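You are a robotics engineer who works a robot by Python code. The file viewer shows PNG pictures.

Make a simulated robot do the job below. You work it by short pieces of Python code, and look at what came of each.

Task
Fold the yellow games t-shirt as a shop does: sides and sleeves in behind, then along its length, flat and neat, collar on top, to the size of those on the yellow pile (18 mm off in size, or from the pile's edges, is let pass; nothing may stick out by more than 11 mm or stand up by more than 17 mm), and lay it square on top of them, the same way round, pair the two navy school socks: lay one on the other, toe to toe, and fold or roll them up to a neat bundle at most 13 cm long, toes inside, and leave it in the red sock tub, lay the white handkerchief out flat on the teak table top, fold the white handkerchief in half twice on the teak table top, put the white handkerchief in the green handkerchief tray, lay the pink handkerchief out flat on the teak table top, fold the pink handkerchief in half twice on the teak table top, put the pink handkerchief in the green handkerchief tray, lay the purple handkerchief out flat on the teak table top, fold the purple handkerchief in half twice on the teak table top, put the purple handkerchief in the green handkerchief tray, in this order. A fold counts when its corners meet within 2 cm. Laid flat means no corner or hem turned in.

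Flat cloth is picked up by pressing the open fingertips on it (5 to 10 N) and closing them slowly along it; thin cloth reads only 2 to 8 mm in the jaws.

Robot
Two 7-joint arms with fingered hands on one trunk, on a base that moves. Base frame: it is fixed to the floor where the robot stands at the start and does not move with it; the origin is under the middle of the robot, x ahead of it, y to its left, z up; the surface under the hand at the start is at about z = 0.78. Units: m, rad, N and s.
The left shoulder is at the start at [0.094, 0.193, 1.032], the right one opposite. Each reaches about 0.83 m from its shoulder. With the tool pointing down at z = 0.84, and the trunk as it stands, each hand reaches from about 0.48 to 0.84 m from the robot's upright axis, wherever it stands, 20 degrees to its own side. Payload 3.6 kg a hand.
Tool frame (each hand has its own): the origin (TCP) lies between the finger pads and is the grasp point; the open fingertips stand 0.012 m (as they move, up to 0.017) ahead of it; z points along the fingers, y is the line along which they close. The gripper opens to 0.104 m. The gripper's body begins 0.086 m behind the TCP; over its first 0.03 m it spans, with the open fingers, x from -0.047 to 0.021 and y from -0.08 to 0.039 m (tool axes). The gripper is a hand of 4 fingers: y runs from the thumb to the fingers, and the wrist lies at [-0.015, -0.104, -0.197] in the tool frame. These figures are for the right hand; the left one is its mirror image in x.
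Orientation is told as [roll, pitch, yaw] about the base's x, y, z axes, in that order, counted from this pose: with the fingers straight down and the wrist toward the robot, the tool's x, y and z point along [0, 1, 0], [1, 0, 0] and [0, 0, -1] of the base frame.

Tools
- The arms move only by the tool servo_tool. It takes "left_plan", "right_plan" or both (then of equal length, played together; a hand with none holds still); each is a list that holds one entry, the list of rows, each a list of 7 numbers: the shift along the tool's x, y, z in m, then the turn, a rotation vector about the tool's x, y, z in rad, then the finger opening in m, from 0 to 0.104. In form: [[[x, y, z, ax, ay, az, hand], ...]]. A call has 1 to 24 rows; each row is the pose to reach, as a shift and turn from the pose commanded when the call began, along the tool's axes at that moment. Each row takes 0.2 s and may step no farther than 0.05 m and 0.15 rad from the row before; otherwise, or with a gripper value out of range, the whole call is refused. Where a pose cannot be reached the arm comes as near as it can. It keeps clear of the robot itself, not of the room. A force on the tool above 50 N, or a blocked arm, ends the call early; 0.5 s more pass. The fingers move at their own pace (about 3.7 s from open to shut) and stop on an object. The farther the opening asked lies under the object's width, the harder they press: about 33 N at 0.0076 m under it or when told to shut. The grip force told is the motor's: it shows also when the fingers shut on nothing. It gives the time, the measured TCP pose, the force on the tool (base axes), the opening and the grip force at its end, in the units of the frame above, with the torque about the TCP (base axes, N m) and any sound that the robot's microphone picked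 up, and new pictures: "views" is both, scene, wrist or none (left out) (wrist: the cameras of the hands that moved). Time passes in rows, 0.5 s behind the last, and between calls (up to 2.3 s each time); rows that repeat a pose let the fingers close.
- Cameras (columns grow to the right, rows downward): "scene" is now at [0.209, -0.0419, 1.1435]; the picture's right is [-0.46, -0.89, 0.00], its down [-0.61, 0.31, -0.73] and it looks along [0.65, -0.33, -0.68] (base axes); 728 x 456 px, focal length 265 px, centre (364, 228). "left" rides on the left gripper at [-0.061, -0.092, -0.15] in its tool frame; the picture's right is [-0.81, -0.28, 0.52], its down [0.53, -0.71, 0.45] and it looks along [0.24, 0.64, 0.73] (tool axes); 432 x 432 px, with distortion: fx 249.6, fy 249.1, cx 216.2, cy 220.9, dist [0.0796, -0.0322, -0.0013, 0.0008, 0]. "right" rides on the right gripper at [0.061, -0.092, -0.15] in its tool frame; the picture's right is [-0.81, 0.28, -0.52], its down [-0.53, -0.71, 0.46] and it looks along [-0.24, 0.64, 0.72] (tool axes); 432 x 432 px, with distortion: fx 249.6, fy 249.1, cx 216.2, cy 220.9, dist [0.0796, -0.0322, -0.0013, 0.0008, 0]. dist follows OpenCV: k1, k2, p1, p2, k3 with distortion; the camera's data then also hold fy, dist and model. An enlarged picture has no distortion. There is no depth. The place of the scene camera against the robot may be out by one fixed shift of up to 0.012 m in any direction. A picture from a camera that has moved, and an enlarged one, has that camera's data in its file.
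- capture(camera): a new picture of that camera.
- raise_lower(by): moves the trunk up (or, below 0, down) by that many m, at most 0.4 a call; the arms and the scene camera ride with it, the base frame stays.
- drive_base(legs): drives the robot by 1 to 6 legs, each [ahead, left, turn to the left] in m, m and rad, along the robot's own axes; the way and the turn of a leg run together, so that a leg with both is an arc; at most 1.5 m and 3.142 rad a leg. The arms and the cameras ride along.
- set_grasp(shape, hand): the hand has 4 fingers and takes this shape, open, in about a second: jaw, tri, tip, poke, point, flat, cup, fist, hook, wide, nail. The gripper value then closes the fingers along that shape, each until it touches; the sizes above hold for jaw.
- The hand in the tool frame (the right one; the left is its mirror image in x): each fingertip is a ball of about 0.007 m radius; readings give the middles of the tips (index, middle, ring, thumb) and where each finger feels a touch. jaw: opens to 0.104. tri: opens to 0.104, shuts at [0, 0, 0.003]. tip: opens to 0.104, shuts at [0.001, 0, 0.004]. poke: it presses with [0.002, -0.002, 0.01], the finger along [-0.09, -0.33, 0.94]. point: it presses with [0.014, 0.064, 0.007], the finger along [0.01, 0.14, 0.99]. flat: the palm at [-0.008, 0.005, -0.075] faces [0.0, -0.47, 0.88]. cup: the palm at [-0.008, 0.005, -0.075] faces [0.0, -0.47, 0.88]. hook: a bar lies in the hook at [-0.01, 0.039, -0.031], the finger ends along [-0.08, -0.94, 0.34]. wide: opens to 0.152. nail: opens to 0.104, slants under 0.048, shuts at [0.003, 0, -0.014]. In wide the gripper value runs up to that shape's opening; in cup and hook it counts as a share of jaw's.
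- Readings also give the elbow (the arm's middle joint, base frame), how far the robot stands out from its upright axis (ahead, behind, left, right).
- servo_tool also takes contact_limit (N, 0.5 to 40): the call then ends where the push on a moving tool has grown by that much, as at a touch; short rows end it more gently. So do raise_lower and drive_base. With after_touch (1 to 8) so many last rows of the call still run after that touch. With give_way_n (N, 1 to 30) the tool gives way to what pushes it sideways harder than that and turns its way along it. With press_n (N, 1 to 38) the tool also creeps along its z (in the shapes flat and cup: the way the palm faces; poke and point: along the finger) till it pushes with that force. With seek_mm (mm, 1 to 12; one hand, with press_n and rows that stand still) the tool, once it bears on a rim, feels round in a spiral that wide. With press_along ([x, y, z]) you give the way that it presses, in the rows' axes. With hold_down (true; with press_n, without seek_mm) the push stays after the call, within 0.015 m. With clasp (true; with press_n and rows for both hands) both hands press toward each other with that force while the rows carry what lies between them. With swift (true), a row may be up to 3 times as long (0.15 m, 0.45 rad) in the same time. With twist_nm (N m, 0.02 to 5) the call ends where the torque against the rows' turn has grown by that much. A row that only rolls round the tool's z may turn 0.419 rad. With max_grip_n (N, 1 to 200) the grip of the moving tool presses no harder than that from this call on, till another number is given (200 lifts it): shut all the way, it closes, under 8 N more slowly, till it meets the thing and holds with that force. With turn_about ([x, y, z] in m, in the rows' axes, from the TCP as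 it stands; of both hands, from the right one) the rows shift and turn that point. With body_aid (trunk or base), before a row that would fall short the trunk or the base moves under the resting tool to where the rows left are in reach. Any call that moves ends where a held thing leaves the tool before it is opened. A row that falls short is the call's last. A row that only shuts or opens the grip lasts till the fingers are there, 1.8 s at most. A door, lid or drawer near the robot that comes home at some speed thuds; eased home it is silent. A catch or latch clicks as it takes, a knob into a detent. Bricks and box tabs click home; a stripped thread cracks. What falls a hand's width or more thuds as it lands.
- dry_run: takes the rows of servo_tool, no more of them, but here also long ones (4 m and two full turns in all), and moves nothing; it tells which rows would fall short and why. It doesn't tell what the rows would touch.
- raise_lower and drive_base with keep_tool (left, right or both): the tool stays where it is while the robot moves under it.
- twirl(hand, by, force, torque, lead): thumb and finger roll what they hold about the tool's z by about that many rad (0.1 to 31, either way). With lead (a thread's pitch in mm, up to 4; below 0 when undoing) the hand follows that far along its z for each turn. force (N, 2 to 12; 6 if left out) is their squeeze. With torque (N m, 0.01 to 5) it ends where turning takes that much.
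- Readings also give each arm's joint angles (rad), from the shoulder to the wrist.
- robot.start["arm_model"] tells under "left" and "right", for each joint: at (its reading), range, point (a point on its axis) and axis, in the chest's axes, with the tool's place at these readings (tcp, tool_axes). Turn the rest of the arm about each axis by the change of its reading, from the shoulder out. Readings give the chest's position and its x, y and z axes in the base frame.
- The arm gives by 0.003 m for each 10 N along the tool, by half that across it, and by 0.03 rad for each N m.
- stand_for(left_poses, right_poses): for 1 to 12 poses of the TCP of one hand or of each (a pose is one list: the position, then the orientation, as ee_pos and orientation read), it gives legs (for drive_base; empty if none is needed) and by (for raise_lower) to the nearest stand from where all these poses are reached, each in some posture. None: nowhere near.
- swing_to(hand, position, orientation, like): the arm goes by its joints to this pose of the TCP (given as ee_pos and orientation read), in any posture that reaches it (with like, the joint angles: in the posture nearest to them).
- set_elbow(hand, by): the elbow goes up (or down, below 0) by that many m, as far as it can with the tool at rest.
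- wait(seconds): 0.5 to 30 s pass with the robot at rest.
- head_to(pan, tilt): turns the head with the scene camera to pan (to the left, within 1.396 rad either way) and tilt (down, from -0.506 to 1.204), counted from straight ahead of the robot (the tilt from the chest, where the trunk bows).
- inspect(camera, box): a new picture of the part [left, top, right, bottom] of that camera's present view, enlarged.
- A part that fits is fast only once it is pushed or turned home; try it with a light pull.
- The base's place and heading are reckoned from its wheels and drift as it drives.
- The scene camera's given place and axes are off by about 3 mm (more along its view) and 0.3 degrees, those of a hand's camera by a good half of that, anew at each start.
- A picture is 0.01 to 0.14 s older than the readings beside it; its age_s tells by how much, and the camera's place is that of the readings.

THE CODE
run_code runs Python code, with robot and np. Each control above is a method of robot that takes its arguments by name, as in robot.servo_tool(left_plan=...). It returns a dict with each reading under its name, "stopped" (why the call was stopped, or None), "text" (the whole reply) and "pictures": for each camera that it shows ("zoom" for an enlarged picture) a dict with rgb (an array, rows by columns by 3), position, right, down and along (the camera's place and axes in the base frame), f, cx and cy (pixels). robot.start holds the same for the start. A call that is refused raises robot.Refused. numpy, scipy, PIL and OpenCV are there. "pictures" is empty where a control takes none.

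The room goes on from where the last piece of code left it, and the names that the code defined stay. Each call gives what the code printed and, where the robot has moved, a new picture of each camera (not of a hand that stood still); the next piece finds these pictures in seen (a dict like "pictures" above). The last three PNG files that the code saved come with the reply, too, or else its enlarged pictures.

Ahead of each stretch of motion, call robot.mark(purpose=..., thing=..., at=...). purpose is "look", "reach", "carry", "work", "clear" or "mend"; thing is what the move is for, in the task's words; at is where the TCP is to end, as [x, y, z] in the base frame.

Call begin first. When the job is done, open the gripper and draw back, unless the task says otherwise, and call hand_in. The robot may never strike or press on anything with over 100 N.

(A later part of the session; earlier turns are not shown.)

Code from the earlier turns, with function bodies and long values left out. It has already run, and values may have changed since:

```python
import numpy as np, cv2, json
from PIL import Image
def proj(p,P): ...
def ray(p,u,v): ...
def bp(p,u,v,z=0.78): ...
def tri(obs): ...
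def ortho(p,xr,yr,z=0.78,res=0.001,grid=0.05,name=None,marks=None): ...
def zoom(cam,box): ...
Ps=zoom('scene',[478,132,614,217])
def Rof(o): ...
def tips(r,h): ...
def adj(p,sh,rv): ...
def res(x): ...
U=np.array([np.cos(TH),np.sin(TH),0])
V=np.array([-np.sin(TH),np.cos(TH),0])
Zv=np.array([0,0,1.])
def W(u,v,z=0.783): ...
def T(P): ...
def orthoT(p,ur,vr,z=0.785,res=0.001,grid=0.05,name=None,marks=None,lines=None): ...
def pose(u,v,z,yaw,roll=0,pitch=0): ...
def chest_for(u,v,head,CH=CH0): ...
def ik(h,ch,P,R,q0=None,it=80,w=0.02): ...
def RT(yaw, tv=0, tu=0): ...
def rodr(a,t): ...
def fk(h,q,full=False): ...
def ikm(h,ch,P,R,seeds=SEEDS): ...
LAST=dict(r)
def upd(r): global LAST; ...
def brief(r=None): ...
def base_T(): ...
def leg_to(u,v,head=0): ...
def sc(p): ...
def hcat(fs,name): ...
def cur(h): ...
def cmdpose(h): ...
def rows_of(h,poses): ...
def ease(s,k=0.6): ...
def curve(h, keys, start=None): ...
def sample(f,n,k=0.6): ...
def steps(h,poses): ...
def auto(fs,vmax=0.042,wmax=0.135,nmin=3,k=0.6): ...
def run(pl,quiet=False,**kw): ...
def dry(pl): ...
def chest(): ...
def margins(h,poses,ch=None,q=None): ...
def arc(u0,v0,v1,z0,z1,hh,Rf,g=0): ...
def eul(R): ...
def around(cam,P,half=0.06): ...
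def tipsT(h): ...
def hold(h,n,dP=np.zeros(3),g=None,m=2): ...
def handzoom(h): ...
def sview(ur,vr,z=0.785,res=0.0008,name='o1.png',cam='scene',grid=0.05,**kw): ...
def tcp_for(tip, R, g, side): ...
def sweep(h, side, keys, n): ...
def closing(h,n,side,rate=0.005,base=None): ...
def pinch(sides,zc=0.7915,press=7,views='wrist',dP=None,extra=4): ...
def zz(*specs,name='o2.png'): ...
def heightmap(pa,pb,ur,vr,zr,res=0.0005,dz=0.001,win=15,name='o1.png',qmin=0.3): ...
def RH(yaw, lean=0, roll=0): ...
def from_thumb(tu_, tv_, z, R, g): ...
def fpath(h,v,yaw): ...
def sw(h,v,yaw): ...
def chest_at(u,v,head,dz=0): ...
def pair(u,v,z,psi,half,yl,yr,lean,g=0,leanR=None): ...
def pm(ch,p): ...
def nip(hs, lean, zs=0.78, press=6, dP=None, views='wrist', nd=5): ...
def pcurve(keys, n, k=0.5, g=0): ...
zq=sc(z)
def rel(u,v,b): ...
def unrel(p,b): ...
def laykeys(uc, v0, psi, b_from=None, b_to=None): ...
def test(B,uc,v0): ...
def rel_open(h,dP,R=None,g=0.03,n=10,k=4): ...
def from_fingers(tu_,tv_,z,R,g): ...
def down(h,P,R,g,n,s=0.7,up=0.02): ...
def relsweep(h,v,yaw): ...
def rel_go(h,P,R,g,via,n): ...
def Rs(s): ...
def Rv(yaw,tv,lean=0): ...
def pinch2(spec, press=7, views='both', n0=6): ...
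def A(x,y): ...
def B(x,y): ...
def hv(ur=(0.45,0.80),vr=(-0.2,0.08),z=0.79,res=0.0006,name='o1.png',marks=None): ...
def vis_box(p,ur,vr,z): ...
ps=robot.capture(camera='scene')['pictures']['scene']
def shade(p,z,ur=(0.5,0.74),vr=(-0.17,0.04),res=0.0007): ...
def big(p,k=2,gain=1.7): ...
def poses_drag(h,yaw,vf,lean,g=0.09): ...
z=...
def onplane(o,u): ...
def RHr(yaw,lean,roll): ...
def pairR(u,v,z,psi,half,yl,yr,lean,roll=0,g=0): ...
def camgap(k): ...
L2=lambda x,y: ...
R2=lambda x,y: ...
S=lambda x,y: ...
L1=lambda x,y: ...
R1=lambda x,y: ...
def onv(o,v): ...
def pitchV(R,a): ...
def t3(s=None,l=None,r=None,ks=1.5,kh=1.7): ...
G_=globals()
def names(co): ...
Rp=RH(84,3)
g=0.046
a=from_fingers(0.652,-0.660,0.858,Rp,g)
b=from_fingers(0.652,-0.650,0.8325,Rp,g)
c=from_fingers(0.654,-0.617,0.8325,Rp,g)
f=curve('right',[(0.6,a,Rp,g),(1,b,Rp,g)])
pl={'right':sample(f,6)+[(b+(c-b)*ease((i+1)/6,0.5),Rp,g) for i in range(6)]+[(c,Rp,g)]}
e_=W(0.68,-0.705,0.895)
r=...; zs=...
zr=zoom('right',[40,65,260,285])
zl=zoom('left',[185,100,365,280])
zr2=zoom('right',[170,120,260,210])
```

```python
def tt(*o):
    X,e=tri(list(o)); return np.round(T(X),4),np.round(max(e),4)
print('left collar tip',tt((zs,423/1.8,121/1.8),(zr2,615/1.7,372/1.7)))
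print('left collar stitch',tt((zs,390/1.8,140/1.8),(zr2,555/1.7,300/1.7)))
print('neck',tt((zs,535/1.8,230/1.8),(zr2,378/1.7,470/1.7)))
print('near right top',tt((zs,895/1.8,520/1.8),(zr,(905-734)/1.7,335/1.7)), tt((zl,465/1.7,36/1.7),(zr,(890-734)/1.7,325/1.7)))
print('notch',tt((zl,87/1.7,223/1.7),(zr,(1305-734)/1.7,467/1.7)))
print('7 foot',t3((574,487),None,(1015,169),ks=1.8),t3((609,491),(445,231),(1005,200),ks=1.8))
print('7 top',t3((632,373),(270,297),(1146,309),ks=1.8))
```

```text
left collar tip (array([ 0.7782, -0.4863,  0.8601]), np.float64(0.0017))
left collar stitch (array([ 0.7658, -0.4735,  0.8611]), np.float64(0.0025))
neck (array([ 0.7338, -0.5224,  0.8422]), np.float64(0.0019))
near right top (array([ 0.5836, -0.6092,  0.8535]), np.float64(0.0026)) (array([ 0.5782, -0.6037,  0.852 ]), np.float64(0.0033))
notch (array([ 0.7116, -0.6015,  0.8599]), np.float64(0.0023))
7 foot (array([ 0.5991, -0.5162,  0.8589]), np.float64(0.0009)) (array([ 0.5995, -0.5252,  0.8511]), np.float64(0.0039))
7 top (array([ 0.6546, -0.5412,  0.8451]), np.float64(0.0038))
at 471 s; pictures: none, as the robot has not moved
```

```python
zc=sc(zoom('scene',[325,145,420,195])); big(zc,2,1.4).save('a.png')
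import glob
print(sorted(glob.glob('*.png')))
print([ (k, v['rgb'].shape, np.round(T(v['position']),2)) for k,v in G_.items() if isinstance(v,dict) and 'rgb' in v])
```

```text
['a.png', 'b.png', 'c.png', 'o1.png', 'o2.png', 'o3.png']
[('Zs', (456, 728, 3), array([0.21, 0.02, 1.14])), ('Zr', (432, 432, 3), array([ 0.38, -0.22,  1.23])), ('Zl', (432, 432, 3), array([0.38, 0.03, 1.19])), ('z', (456, 728, 3), array([ 0.12, -0.08,  1.21])), ('q', (456, 728, 3), array([ 0.3 , -0.46,  1.21])), ('Ps', (456, 728, 3), array([0.21, 0.02, 1.14])), ('Fs', (456, 728, 3), array([0.21, 0.02, 1.14])), ('Psa', (456, 728, 3), array([0.22, 0.02, 1.15])), ('Pra', (432, 432, 3), array([ 0.38, -0.22,  1.23])), ('Zsa', (456, 728, 3), array([0.22, 0.02, 1.15])), ('S1', (456, 728, 3), array([0.2 , 0.02, 1.13])), ('Zs2', (456, 728, 3), array([ 0.39, -0.12,  1.2 ])), ('Ps2', (456, 728, 3), array([ 0.39, -0.12,  1.2 ])), ('Pr2', (432, 432, 3), array([ 0.51, -0.4 ,  1.31])), ('Zl2', (432, 432, 3), array([ 0.58, -0.15,  1.27])), ('z1', (456, 728, 3), array([ 0.3 , -0.46,  1.21])), ('z2', (432, 432, 3), array([ 0.47, -0.21,  0.85])), ('A1', (456, 728, 3), array([ 0.4 , -0.11,  1.21])), ('A2', (432, 432, 3), array([ 0.79, -0.1 ,  1.  ])), ('A3', (432, 432, 3), array([ 0.46, -0.28,  1.02])), ('A2b', (432, 432, 3), array([ 0.79, -0.1 ,  1.  ])), ('zq', (456, 728, 3), array([ 0.42, -0.12,  1.21])), ('ps', (456, 728, 3), array([ 0.12, -0.08,  1.21])), ('Q1', (456, 728, 3), array([ 0.45, -0.06,  1.21])), ('Q2', (432, 432, 3), array([0.53, 0.2 , 1.01])), ('Q3', (456, 728, 3), array([ 0.45, -0.06,  1.21])), ('zs', (456, 728, 3), array([ 0.3 , -0.46,  1.21])), ('zr', (432, 432, 3), array([ 0.59, -0.79,  1.03])), ('zl', (432, 432, 3), array([ 0.57, -0.28,  1.04])), ('pL', (432, 432, 3), array([ 0.61, -0.32,  0.97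])), ('pR', (432, 432, 3), array([ 0.59, -0.71,  0.97])), ('zr2', (432, 432, 3), array([ 0.59, -0.79,  1.03])), ('zl2', (432, 432, 3), array([ 0.62, -0.35,  1.02])), ('pl_', (432, 432, 3), array([ 0.36, -0.02,  0.96])), ('pr_', (432, 432, 3), array([ 0.36, -0.12,  0.96])), ('za', (432, 432, 3), array([ 0.36, -0.02,  0.96])), ('zb', (432, 432, 3), array([ 0.36, -0.12,  0.96])), ('zc', (456, 728, 3), array([ 0.3 , -0.46,  1.21])), ('pS', (456, 728, 3), array([ 0.3 , -0.46,  1.21]))]
at 471 s; pictures: a.png
```

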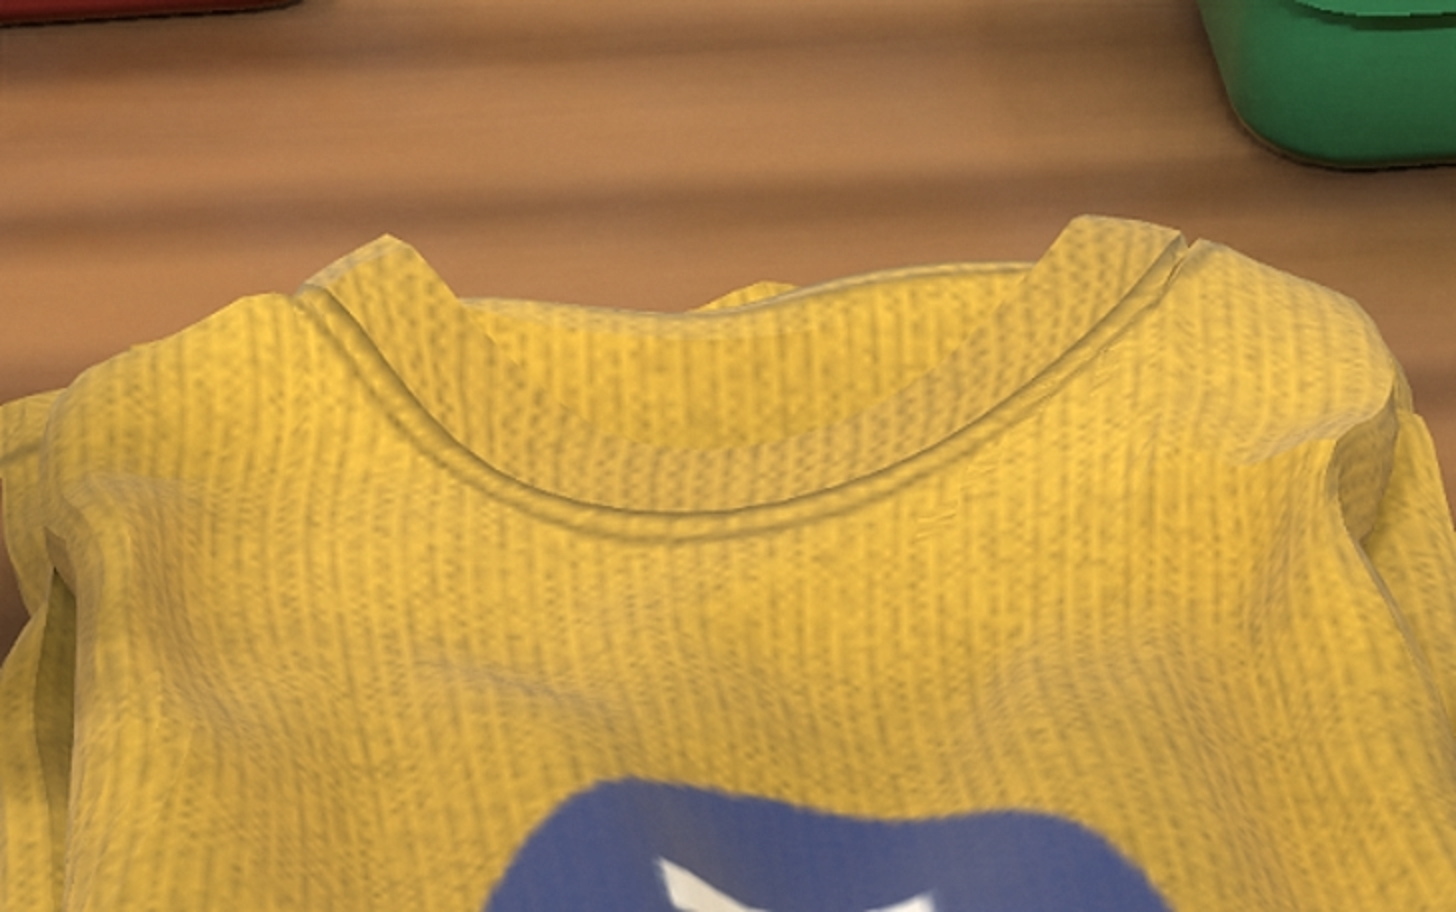

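```python
ims=[Image.fromarray(G_[k]['rgb']) for k in ['Zs','Fs','Zs2','zq','A1','Q1']]
I=Image.new('RGB',(728*2,456*3))
for i,m in enumerate(ims): I.paste(m,((i%2)*728,(i//2)*456))
I.save('a.png')
```

```text
at 471 s; pictures: a.png
```

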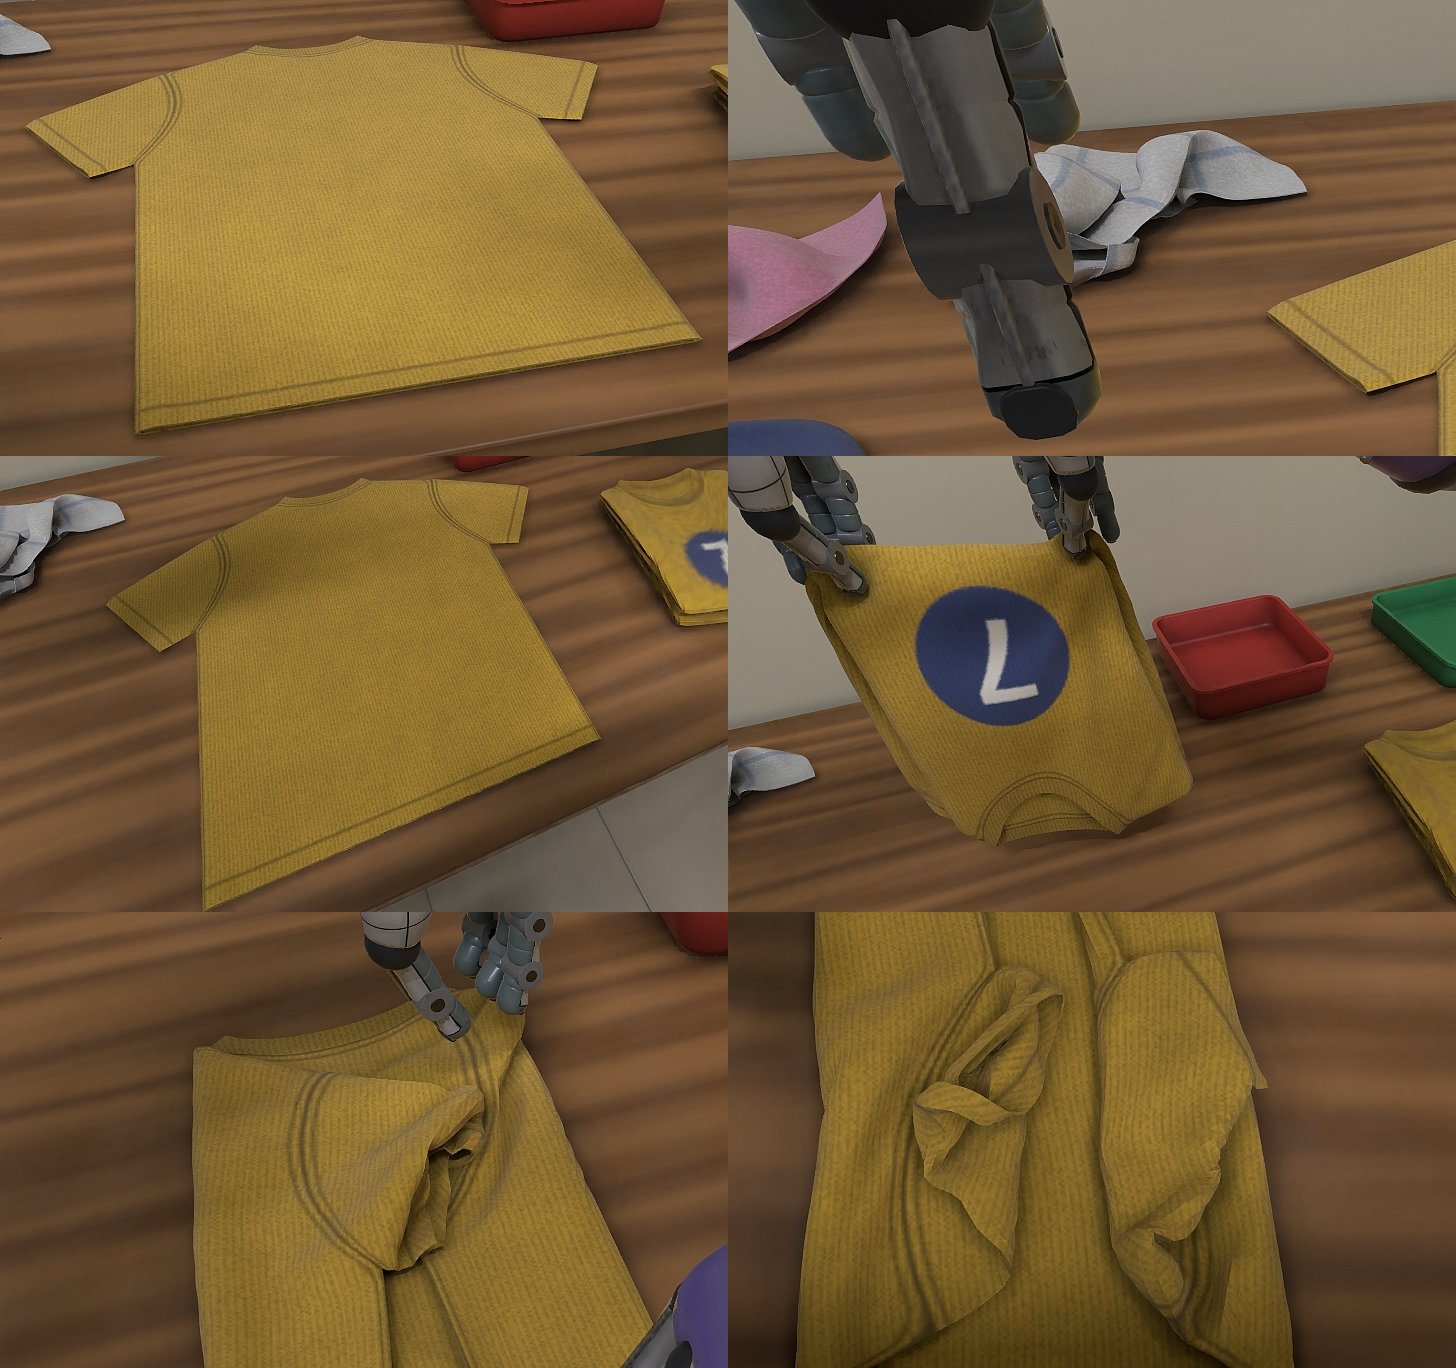

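```python
for nm,pts_ in dict(Zs=dict(tipL=(254,46),tipR=(358,36),backedge=(308,48),backst=(309,55),hemL=(135,432),hemR=(700,339),shL=(164,75),shR=(457,44)),
                    Zs2=dict(tipL=(286,41),tipR=(360,22),backedge=(324,40),backst=(326,48),hemL=(203,453),hemR=(600,284))).items():
    o={k:T(bp(G_[nm],*xy,0.784)) for k,xy in pts_.items()}
    tm=(o['tipL']+o['tipR'])/2; hm=(o['hemL']+o['hemR'])/2; d=(tm-hm)/np.linalg.norm(tm-hm)
    print(nm,'L',np.linalg.norm(tm-hm).round(4),'tips apart',np.linalg.norm(o['tipL']-o['tipR']).round(4),'W',np.linalg.norm(o['hemL']-o['hemR']).round(4),{k:round(float((v-tm)@d),4) for k,v in o.items()})
# hanging picture: vertical plane fitted by making the print round
from scipy.optimize import least_squares
pp=dict(pT=(265,130),pB=(265,270),pL=(187,195),pR=(341,203),neck=(305,316),tL=(270,390),tR=(395,378),bst=(335,366),bedge=(337,378))
for u_ in (0.62,0.66,0.70,0.74):
    o={}
    for k,xy in pp.items():
        d=ray(zq,*xy); P=zq['position']; t=(u_-T(P)[0])/(d@U); o[k]=T(P+t*d)
    print(u_,'w',round(o['pL'][1]-o['pR'][1],3),{k:round(float(o['pB'][2]-v[2]),3) for k,v in o.items()})
```

```text
Zs L 0.4894 tips apart 0.1124 W 0.358 {'tipL': -0.0004, 'tipR': 0.0004, 'backedge': -0.0171, 'backst': -0.0334, 'hemL': -0.4891, 'hemR': -0.4898, 'shL': -0.0467, 'shR': -0.0408}
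Zs2 L 0.4928 tips apart 0.1089 W 0.3579 {'tipL': -0.0011, 'tipR': 0.0011, 'backedge': -0.0203, 'backst': -0.0394, 'hemL': -0.4915, 'hemR': -0.4941}
0.62 w 0.05 {'pT': -0.052, 'pB': 0.0, 'pL': -0.036, 'pR': -0.021, 'neck': 0.028, 'tL': 0.067, 'tR': 0.086, 'bst': 0.064, 'bedge': 0.073}
0.66 w 0.06 {'pT': -0.062, 'pB': 0.0, 'pL': -0.043, 'pR': -0.025, 'neck': 0.033, 'tL': 0.081, 'tR': 0.103, 'bst': 0.077, 'bedge': 0.087}
0.7 w 0.07 {'pT': -0.073, 'pB': 0.0, 'pL': -0.05, 'pR': -0.03, 'neck': 0.039, 'tL': 0.094, 'tR': 0.12, 'bst': 0.089, 'bedge': 0.102}
0.74 w 0.08 {'pT': -0.083, 'pB': 0.0, 'pL': -0.057, 'pR': -0.034, 'neck': 0.045, 'tL': 0.108, 'tR': 0.138, 'bst': 0.102, 'bedge': 0.116}
at 471 s; pictures: none, as the robot has not moved
```

```python
CAMT={'right':(np.array([0.061,-0.092,-0.15]),np.array([-0.81,0.28,-0.52]),np.array([-0.53,-0.71,0.46]),np.array([-0.24,0.64,0.72])),
      'left':(np.array([-0.061,-0.092,-0.15]),np.array([-0.81,-0.28,0.52]),np.array([0.53,-0.71,0.45]),np.array([0.24,0.64,0.73]))}
def camat(h,P,R):
    o,rt,dn,al=CAMT[h]; return dict(position=P+R@o,right=R@rt,down=R@dn,along=R@al,f=249.6,cx=216.2,cy=220.9,dist=[0.0796,-0.0322,-0.0013,0.0008,0])
far=np.array([W(0.79,-0.43,0.835),W(0.80,-0.49,0.835),W(0.80,-0.54,0.835),W(0.79,-0.59,0.835),W(0.77,-0.63,0.835)])
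for h,cands in dict(right=[(0.82,-0.69,0.93,45,0),(0.80,-0.70,0.93,55,0),(0.84,-0.68,0.92,30,0),(0.78,-0.72,0.93,70,0),(0.80,-0.70,0.95,50,-10)],left=[(0.82,-0.37,0.93,-50,0),(0.80,-0.35,0.93,-65,0),(0.85,-0.38,0.92,-40,0),(0.78,-0.33,0.93,-80,0)]).items():
    for u_,v_,z_,yw,ln in cands:
        P_,R_=W(u_,v_,z_),RH(yw,ln); cm=camat(h,P_,R_)
        ok=robot.dry_run(**{h+'_plan':[rows_of(h,[(P_,R_,0.046)])]})['text'][:60]
        print(h,u_,v_,z_,yw,ln,np.round(T(cm['position']),2),np.round(proj(cm,far)).astype(int).tolist(),ok.replace('\n',' '))
```

```text
right 0.82 -0.69 0.93 45 0 [ 0.71 -0.71  1.08] [[70, 98], [92, 140], [104, 176], [106, 217], [94, 257]] right hand would fall short: row 1 (row 1: the arm is stretc
right 0.8 -0.7 0.93 55 0 [ 0.7  -0.74  1.08] [[125, 104], [138, 140], [144, 171], [141, 205], [126, 237]] right hand would fall short: row 1 (row 1: the arm is stretc
right 0.84 -0.68 0.92 30 0 [ 0.73 -0.67  1.07] [[-26, 98], [20, 149], [48, 193], [65, 243], [63, 296]] every row is in reach right fingertips at the last pose, as 
right 0.78 -0.72 0.93 70 0 [ 0.69 -0.79  1.08] [[186, 118], [191, 147], [189, 173], [181, 199], [163, 222]] right hand would fall short: row 1 (row 1: the arm is stretc
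right 0.8 -0.7 0.95 50 -10 [ 0.71 -0.71  1.11] [[117, 83], [133, 125], [140, 160], [139, 197], [127, 231]] right hand would fall short: row 1 (row 1: the arm is stretc
left 0.82 -0.37 0.93 -50 0 [ 0.71 -0.34  1.08] [[310, 246], [311, 196], [319, 159], [336, 125], [360, 95]] every row is in reach left fingertips at the last pose, as n
left 0.8 -0.35 0.93 -65 0 [ 0.71 -0.29  1.08] [[276, 226], [267, 186], [267, 157], [274, 128], [287, 103]] every row is in reach left fingertips at the last pose, as n
left 0.85 -0.38 0.92 -40 0 [ 0.74 -0.37  1.07] [[349, 270], [358, 208], [375, 164], [404, 122], [442, 88]] every row is in reach left fingertips at the last pose, as n
left 0.78 -0.33 0.93 -80 0 [ 0.7  -0.25  1.08] [[240, 223], [226, 192], [221, 168], [222, 144], [228, 123]] every row is in reach left fingertips at the last pose, as n
at 471 s; pictures: scene
```

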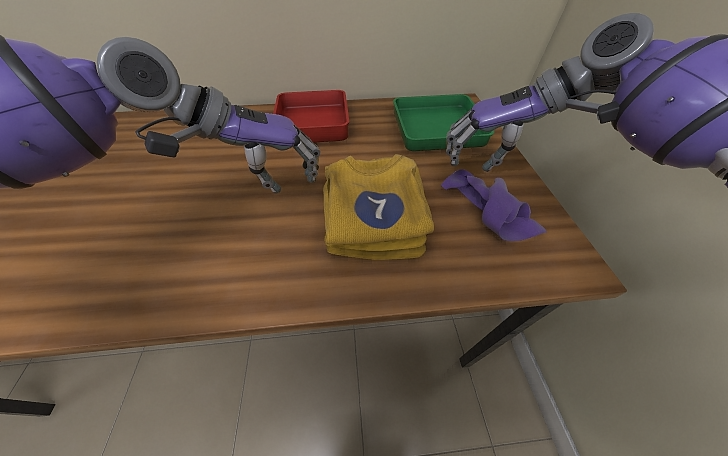

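```python
res_={}
for h,sg,vs in (('left',-1,(-0.36,-0.32)),('right',1,(-0.66,-0.69))):
    best=[]
    for v_ in vs:
        for yw in (35,50,65,80):
            for ln in (0,15):
                for u_ in np.arange(0.90,0.74,-0.02):
                    P_,R_=W(u_,v_,0.905),RH(sg*yw,ln)
                    if robot.dry_run(**{h+'_plan':[rows_of(h,[(P_,R_,0.046)])]})['text'].startswith('every'):
                        cm=camat(h,P_,R_); best.append((round(T(cm['position'])[0],3),round(u_,2),v_,sg*yw,ln,np.round(T(cm['position']),2).tolist(),np.round(proj(cm,far[[0,2,4]])).astype(int).tolist())); break
    for b_ in sorted(best,reverse=True)[:8]: print(h,b_)
```

```text
left (np.float64(0.77), np.float64(0.88), -0.32, -35, 0, [0.77, -0.32, 1.06], [[427, 219], [463, 104], [-10000, 24]])
left (np.float64(0.77), np.float64(0.88), -0.36, -35, 0, [0.77, -0.36, 1.06], [[406, 265], [445, 143], [-10000, 57]])
left (np.float64(0.76), np.float64(0.9), -0.32, -35, 15, [0.76, -0.3, 1.03], [[492, 240], [518, 124], [-10000, 52]])
left (np.float64(0.76), np.float64(0.9), -0.36, -35, 15, [0.76, -0.34, 1.03], [[471, 294], [503, 161], [-10000, 79]])
left (np.float64(0.754), np.float64(0.86), -0.32, -50, 0, [0.75, -0.29, 1.06], [[360, 190], [363, 102], [406, 33]])
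left (np.float64(0.754), np.float64(0.86), -0.36, -50, 0, [0.75, -0.33, 1.06], [[354, 230], [358, 131], [403, 58]])
left (np.float64(0.751), np.float64(0.88), -0.32, -50, 15, [0.75, -0.26, 1.03], [[405, 207], [403, 127], [445, 68]])
left (np.float64(0.751), np.float64(0.88), -0.36, -50, 15, [0.75, -0.3, 1.03], [[401, 248], [398, 153], [444, 88]])
right (np.float64(0.72), np.float64(0.86), -0.66, 35, 15, [0.72, -0.68, 1.03], [[-38, 123], [28, 219], [28, 341]])
right (np.float64(0.72), np.float64(0.86), -0.69, 35, 15, [0.72, -0.71, 1.03], [[-50, 101], [13, 191], [9, 298]])
right (np.float64(0.71), np.float64(0.82), -0.66, 35, 0, [0.71, -0.66, 1.06], [[35, 100], [96, 192], [105, 292]])
right (np.float64(0.71), np.float64(0.82), -0.69, 35, 0, [0.71, -0.69, 1.06], [[22, 76], [82, 166], [90, 259]])
right (np.float64(0.694), np.float64(0.8), -0.66, 50, 0, [0.69, -0.69, 1.06], [[117, 107], [146, 186], [135, 269]])
right (np.float64(0.694), np.float64(0.8), -0.69, 50, 0, [0.69, -0.72, 1.06], [[112, 89], [140, 163], [128, 239]])
right (np.float64(0.691), np.float64(0.82), -0.66, 50, 15, [0.69, -0.72, 1.03], [[81, 137], [112, 207], [99, 291]])
right (np.float64(0.691), np.float64(0.82), -0.69, 50, 15, [0.69, -0.75, 1.03], [[77, 122], [106, 187], [92, 259]])
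at 471 s; pictures: scene
```

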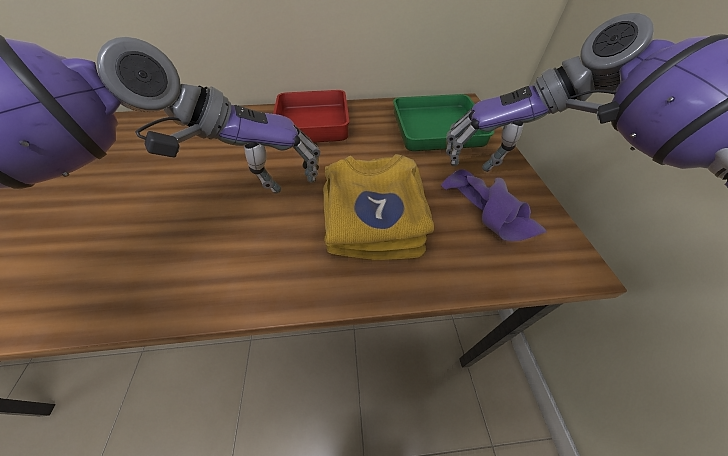

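```python
tl=W(0.85,-0.33,0.905); tr=W(0.80,-0.69,0.905)
pl=auto({'left':curve('left',[(1,tl,RH(-53,0),0.046)]),'right':curve('right',[(1,tr,RH(48,0),0.046)])})
r=dry(pl)
if r['text'].startswith('every'):
    robot.mark(purpose='look',thing='yellow games t-shirt',at=list(map(float,tl)))
    r=run(pl,views='wrist')
    zl=zoom('left',[255,20,432,260]); zr=zoom('right',[20,50,220,270])
    big(zl,1.9,1.7).save('t0.png'); big(zr,1.9,1.7).save('t1.png'); hcat(['t0.png','t1.png'],'b.png')
    hv((0.66,0.85),(-0.68,-0.38),z=0.835,res=0.0006)
```

```text
every row is in reach
left fingertips at the last pose, as now bent (base frame): [[0.735, -0.577, 0.901], [0.751, -0.57, 0.901], [0.767, -0.565, 0.904], [0.718, -0.518, 0.902]]
right fingertips at the last pose, as now bent (base frame): [[0.607, -0.859, 0.901], [0.616, -0.873, 0.901], [0.626, -0.887, 0.905], [0.559, -0.896, 0.902]]
t 473.3 stopped None
  left T [ 0.8499 -0.3302  0.9055] ori [ -0.3  -0.3 -53.1] F [0.1, -0.6, -0.1] open 0.0458 grip 0.1 q [2.093, 0.419, -1.44, 0.564, 1.894, -1.107, -0.771]
  right T [ 0.8    -0.6897  0.9054] ori [ 0.4 -0.1 47.9] F [-0.7, 0.2, -0.3] open 0.046 grip 0.1 q [2.032, 0.358, -1.187, 0.531, 1.709, -1.225, -0.874]
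  > left joints allow a turn about the tool's z of: [0.0, -1.92]
  > right joints allow a turn about the tool's z of: [2.094, 0.0]
  err left [-0.0001 -0.0002  0.0005] 0.007
  err right [0.     0.0003 0.0004] 0.007
at 473 s; pictures: scene, right, left, b.png, o1.png
```

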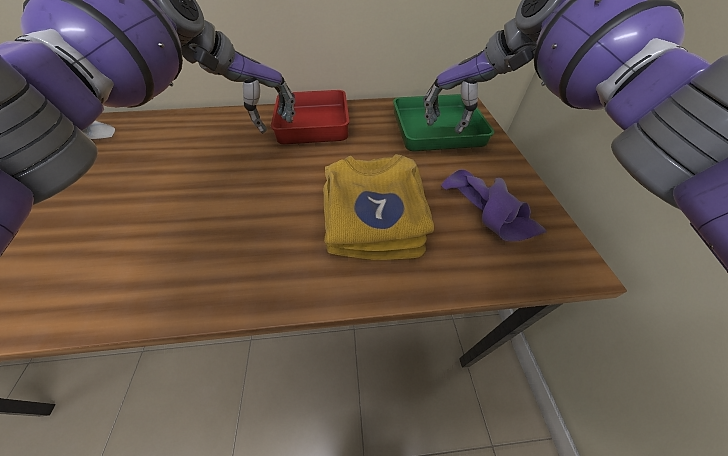

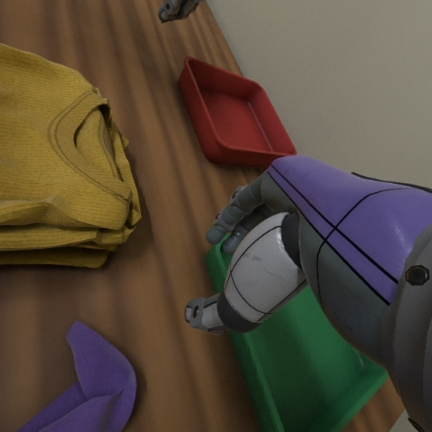

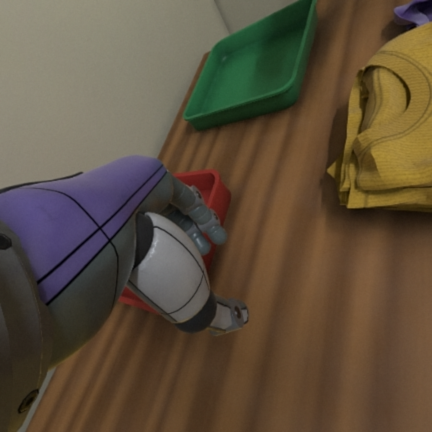

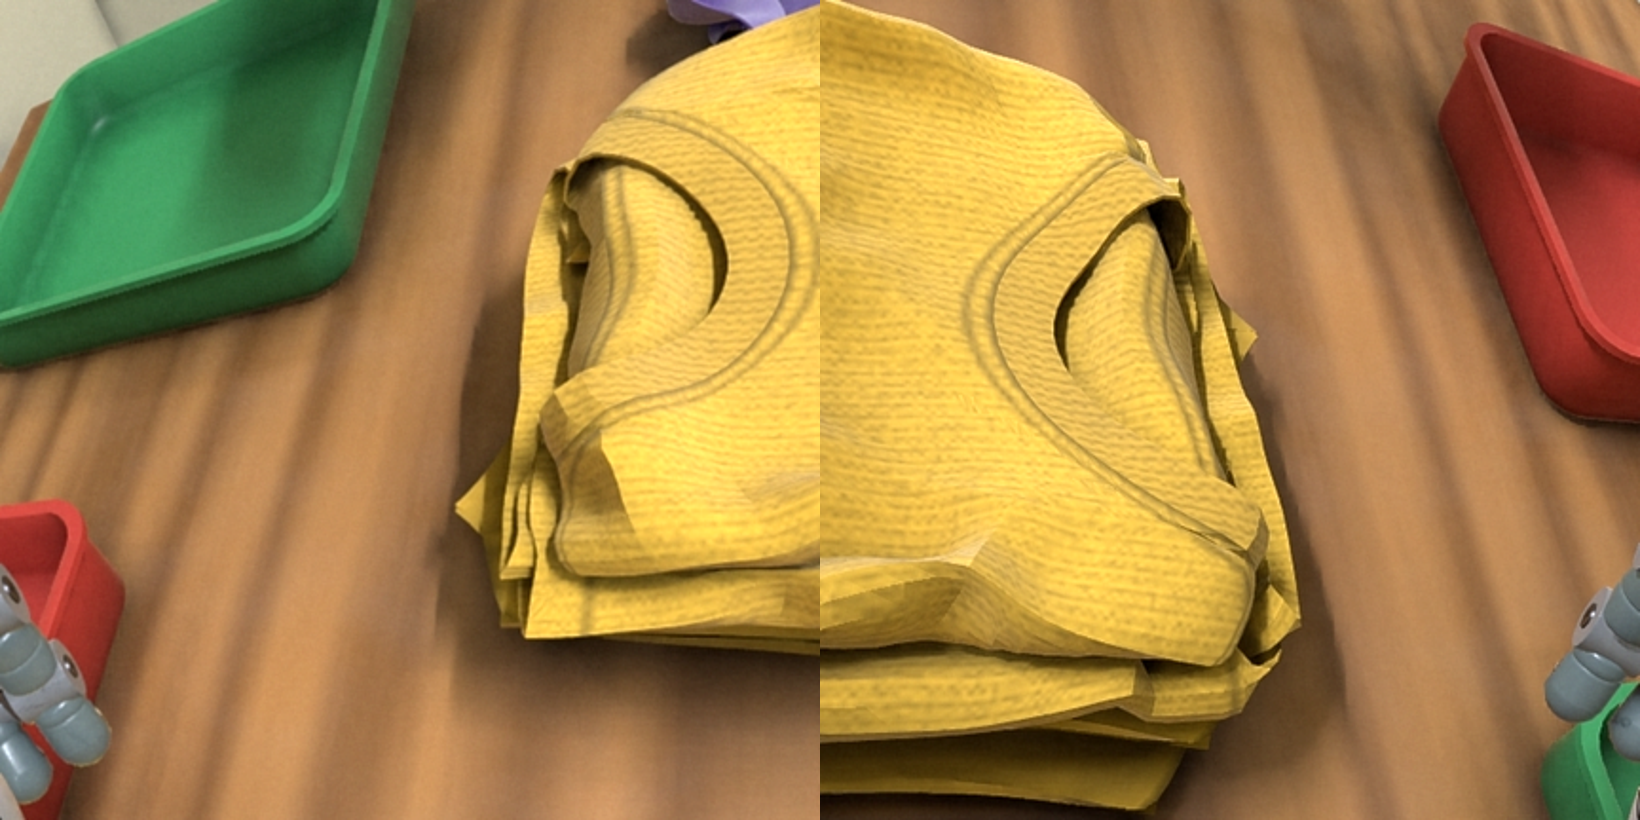

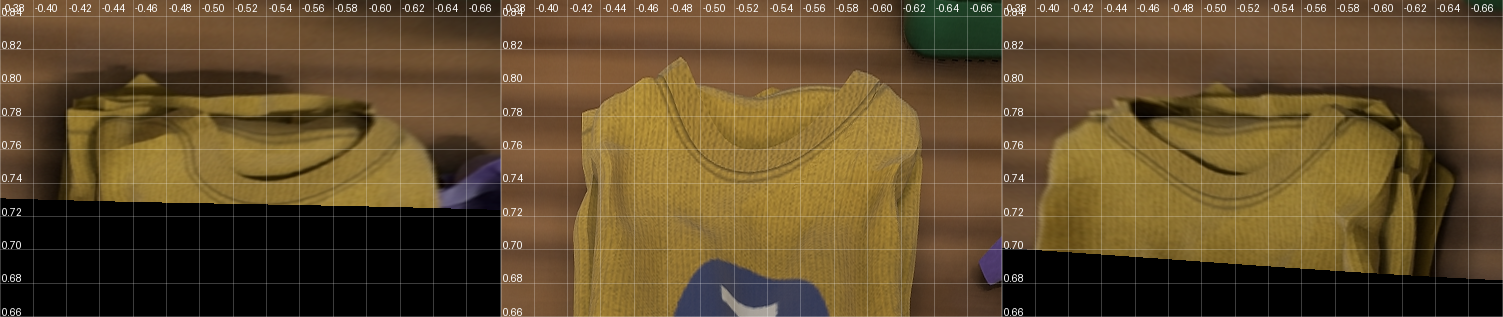

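```python
print(LAST['text'])
p0=robot.start['pictures']['scene']
ims=[Image.fromarray(x['rgb']) for x in [ps,z,Ps,p0]]
I=Image.new('RGB',(728*2,456*2))
for i,m in enumerate(ims): I.paste(m,((i%2)*728,(i//2)*456))
I.save('a.png')
```

```text
time_s: 473.3
left_ee_pos: [0.7298, -0.5466, 0.9055]
left_orientation: [-0.005, -0.005, -1.199]
left_contact_force: [0.1, -0.6, -0.1]
left_ft_torque: [0.06, 0.0, 0.0]
left_opening: 0.0458
left_gripper_force: 0.1
left_shape: jaw
left_fingertips: [[-0.0065, 0.0296, 0.0038], [0.0111, 0.0293, 0.0043], [0.0277, 0.0312, 0.0013], [0.0004, -0.0316, 0.003]]
left_joint angles: [2.093, 0.419, -1.44, 0.564, 1.894, -1.107, -0.771]
left_elbow: [0.443, -0.323, 1.098]
right_ee_pos: [0.5851, -0.8794, 0.9054]
right_orientation: [0.007, -0.002, 0.564]
right_contact_force: [-0.7, 0.2, -0.3]
right_ft_torque: [0.01, -0.13, -0.07]
right_opening: 0.046
right_gripper_force: 0.1
right_shape: jaw
right_fingertips: [[0.0065, 0.03, 0.0042], [-0.0112, 0.0301, 0.0036], [-0.028, 0.0304, -0.0005], [0.0008, -0.0318, 0.0035]]
right_joint angles: [2.032, 0.358, -1.187, 0.531, 1.709, -1.225, -0.874]
right_elbow: [0.233, -0.852, 1.086]
left joints allow a turn about the tool's z of: [0.0, -1.92]
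right joints allow a turn about the tool's z of: [2.094, 0.0]
trunk travel left (down, up): [-0.339, 0.198]
robot x, y, heading: [-0.013, -0.4497, -0.388]
stands out: [0.8, 0.28, 0.38, 0.37]
chest position: [0.0422, -0.4762, 1.117]
chest axes: [[0.7833, -0.3181, -0.5341], [0.3763, 0.9265, 0.0], [0.4948, -0.201, 0.8454]]
head pan, tilt: [0.0, 0.902]
at 473 s; pictures: a.png
```

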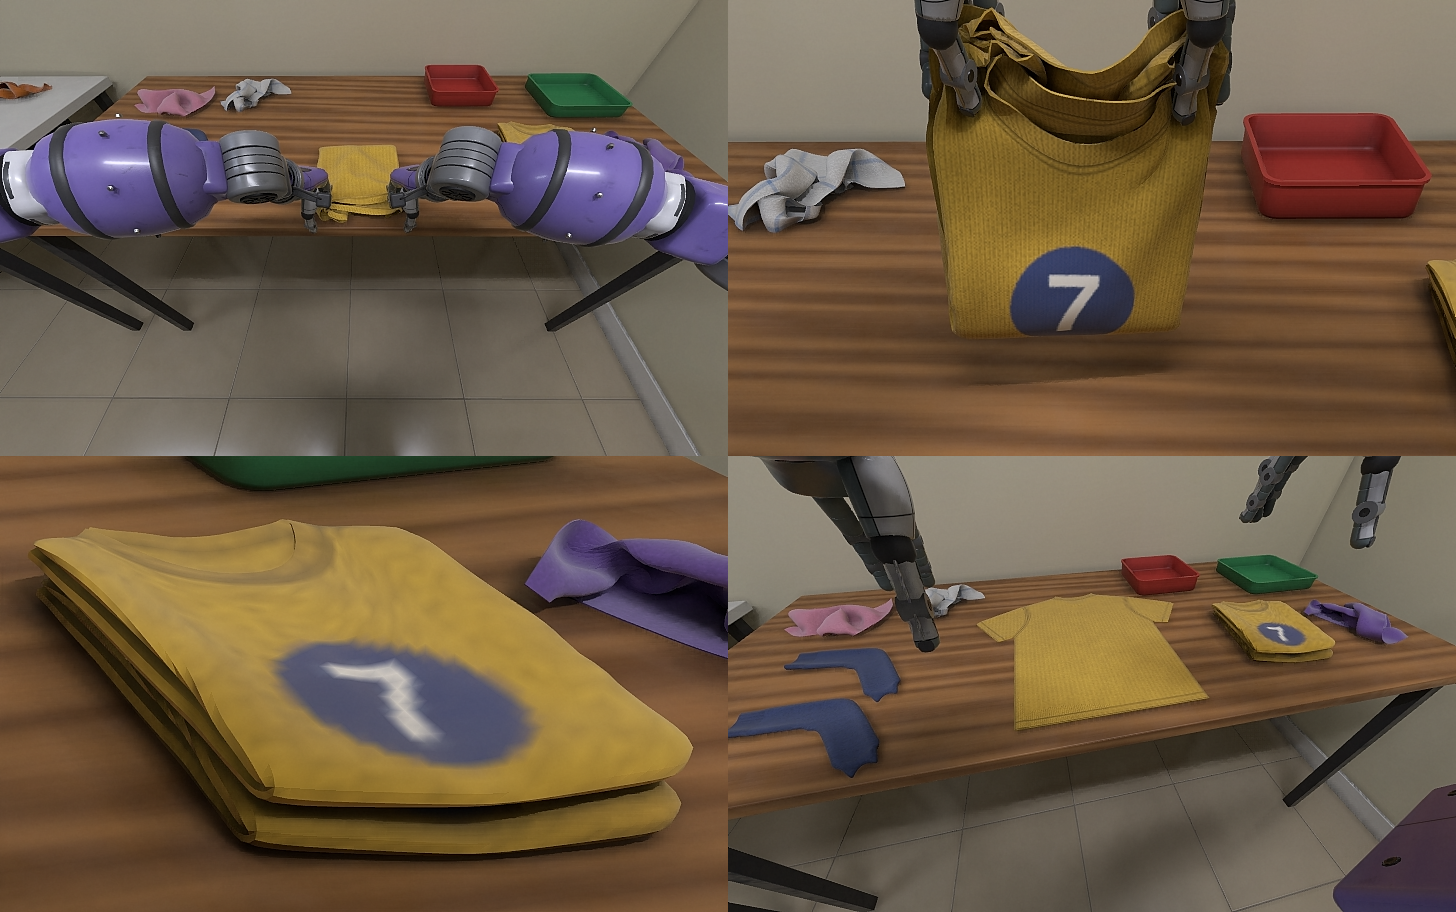

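```python
orthoT(p0,(0.42,1.2),(0.1,0.8),z=0.785,res=0.001,grid=0.05,name='a.png')
```

```text
at 473 s; pictures: a.png
```

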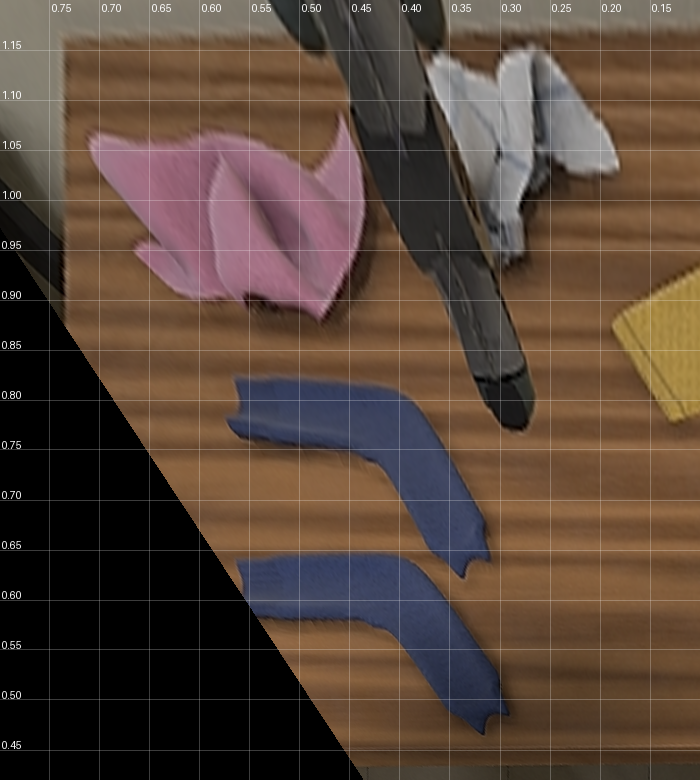

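```python
def relpose(a,l,z,yaw,lean=0):
    ub,vb,hd=base_T(); c,s=np.cos(np.radians(hd)),np.sin(np.radians(hd))
    return W(ub+a*c-l*s,vb+a*s+l*c,z),RH(yaw+hd,lean)
tl,Rl=relpose(0.60,0.24,0.94,-20); tr,Rr=relpose(0.56,-0.24,0.94,25)
pl=auto({'left':curve('left',[(1,tl,Rl,0.06)]),'right':curve('right',[(1,tr,Rr,0.06)])})
r=dry(pl)
if r['text'].startswith('every'):
    robot.mark(purpose='clear',thing='yellow games t-shirt',at=list(map(float,tl)))
    r=run(pl)
    print(LAST['left_elbow'],LAST['right_elbow'],LAST['stands out'])
    robot.mark(purpose='reach',thing='navy school socks',at=list(map(float,W(0.68,0.66,0.94))))
    r=upd(robot.drive_base(legs=[leg_to(0.08,0.42,0)])); brief(r); print(base_T())
    sview((0.42,1.2),(0.1,0.8),z=0.785,res=0.0008,name='a.png')
```

```text
every row is in reach
left fingertips at the last pose, as now bent (base frame): [[0.651, -0.479, 0.936], [0.663, -0.467, 0.936], [0.675, -0.455, 0.939], [0.61, -0.434, 0.937]]
right fingertips at the last pose, as now bent (base frame): [[0.444, -0.877, 0.935], [0.445, -0.894, 0.935], [0.447, -0.91, 0.939], [0.384, -0.885, 0.936]]
t 475.0 stopped None
  left T [ 0.7319 -0.2672  0.9402] ori [  0.4   0.  -26.4] F [0.6, -0.4, 0.1] open 0.061 grip 0.0 q [2.306, 1.03, -1.703, 1.696, 1.426, -0.965, 0.384]
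  right T [ 0.6372 -0.7398  0.9393] ori [-0.4  0.  18.4] F [-1.0, 0.3, -0.2] open 0.0595 grip 0.1 q [2.009, 1.122, -1.314, 1.857, 1.358, -1.107, 0.325]
  > left joints allow a turn about the tool's z of: [1.745, -2.793]
  > right joints allow a turn about the tool's z of: [2.967, -2.793]
  err left [-0.0002  0.0003  0.0002] 0.008
  err right [ 0.0003 -0.0001 -0.0007] 0.007
[0.395, -0.139, 1.134] [0.033, -0.97, 1.093] [0.68, 0.28, 0.51, 0.53]
t 482.6 stopped None
  left T [0.693  0.6249 0.9396] ori [  0.3   0.1 -20.6] F [0.5, -0.1, 0.2] open 0.061 grip 0.0 q [2.304, 1.026, -1.703, 1.693, 1.429, -0.967, 0.38]
  right T [0.6469 0.1459 0.9391] ori [-0.3  0.1 24.4] F [-0.7, 0.2, -0.7] open 0.0596 grip 0.1 q [2.009, 1.121, -1.314, 1.854, 1.36, -1.108, 0.319]
(np.float64(0.08682502846494664), np.float64(0.38700525116858714), np.float64(-0.6147056022022962))
at 483 s; pictures: scene, right, left, a.png
```

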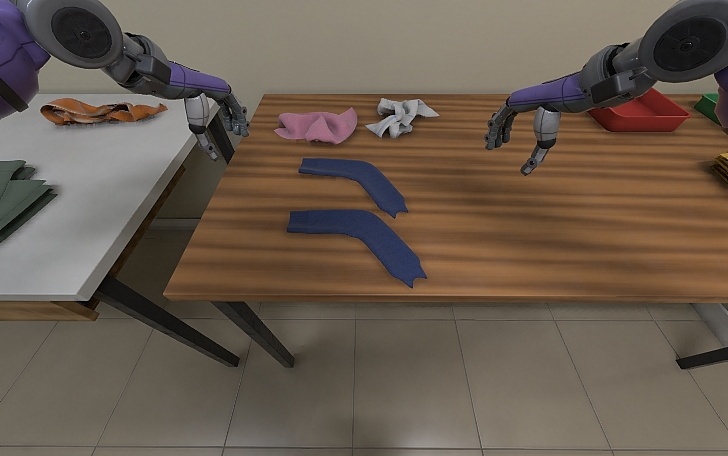

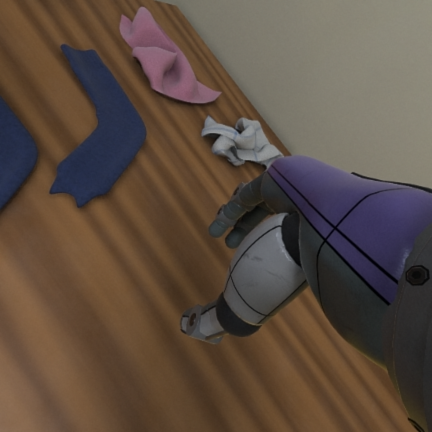

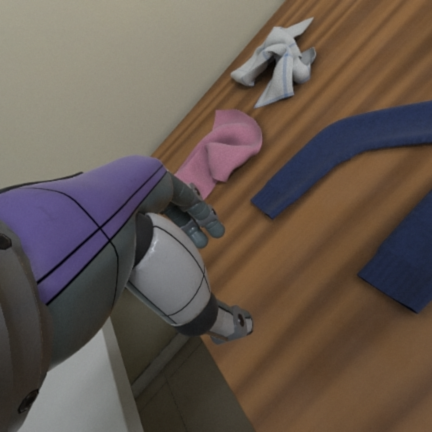

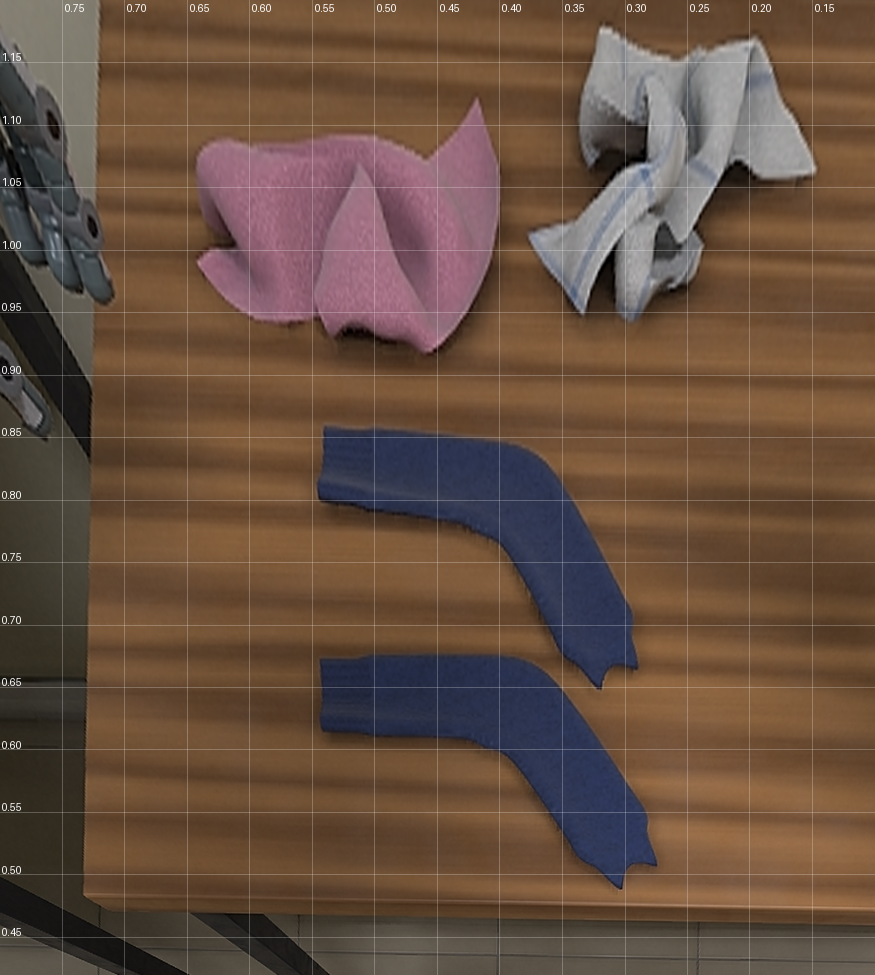

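```python
zs=sc(zoom('scene',[275,145,445,295])); big(zs,1.8,1.6).save('a.png')
zl=zoom('left',[240,90,432,320]); zr=zoom('right',[0,35,180,215])
big(zl,1.8,2.0).save('t0.png'); big(zr,1.8,2.0).save('t1.png'); hcat(['t0.png','t1.png'],'b.png')
hv((0.46,0.88),(0.25,0.58),z=0.785,res=0.0007)
```

```text
at 483 s; pictures: a.png, b.png, o1.png
```

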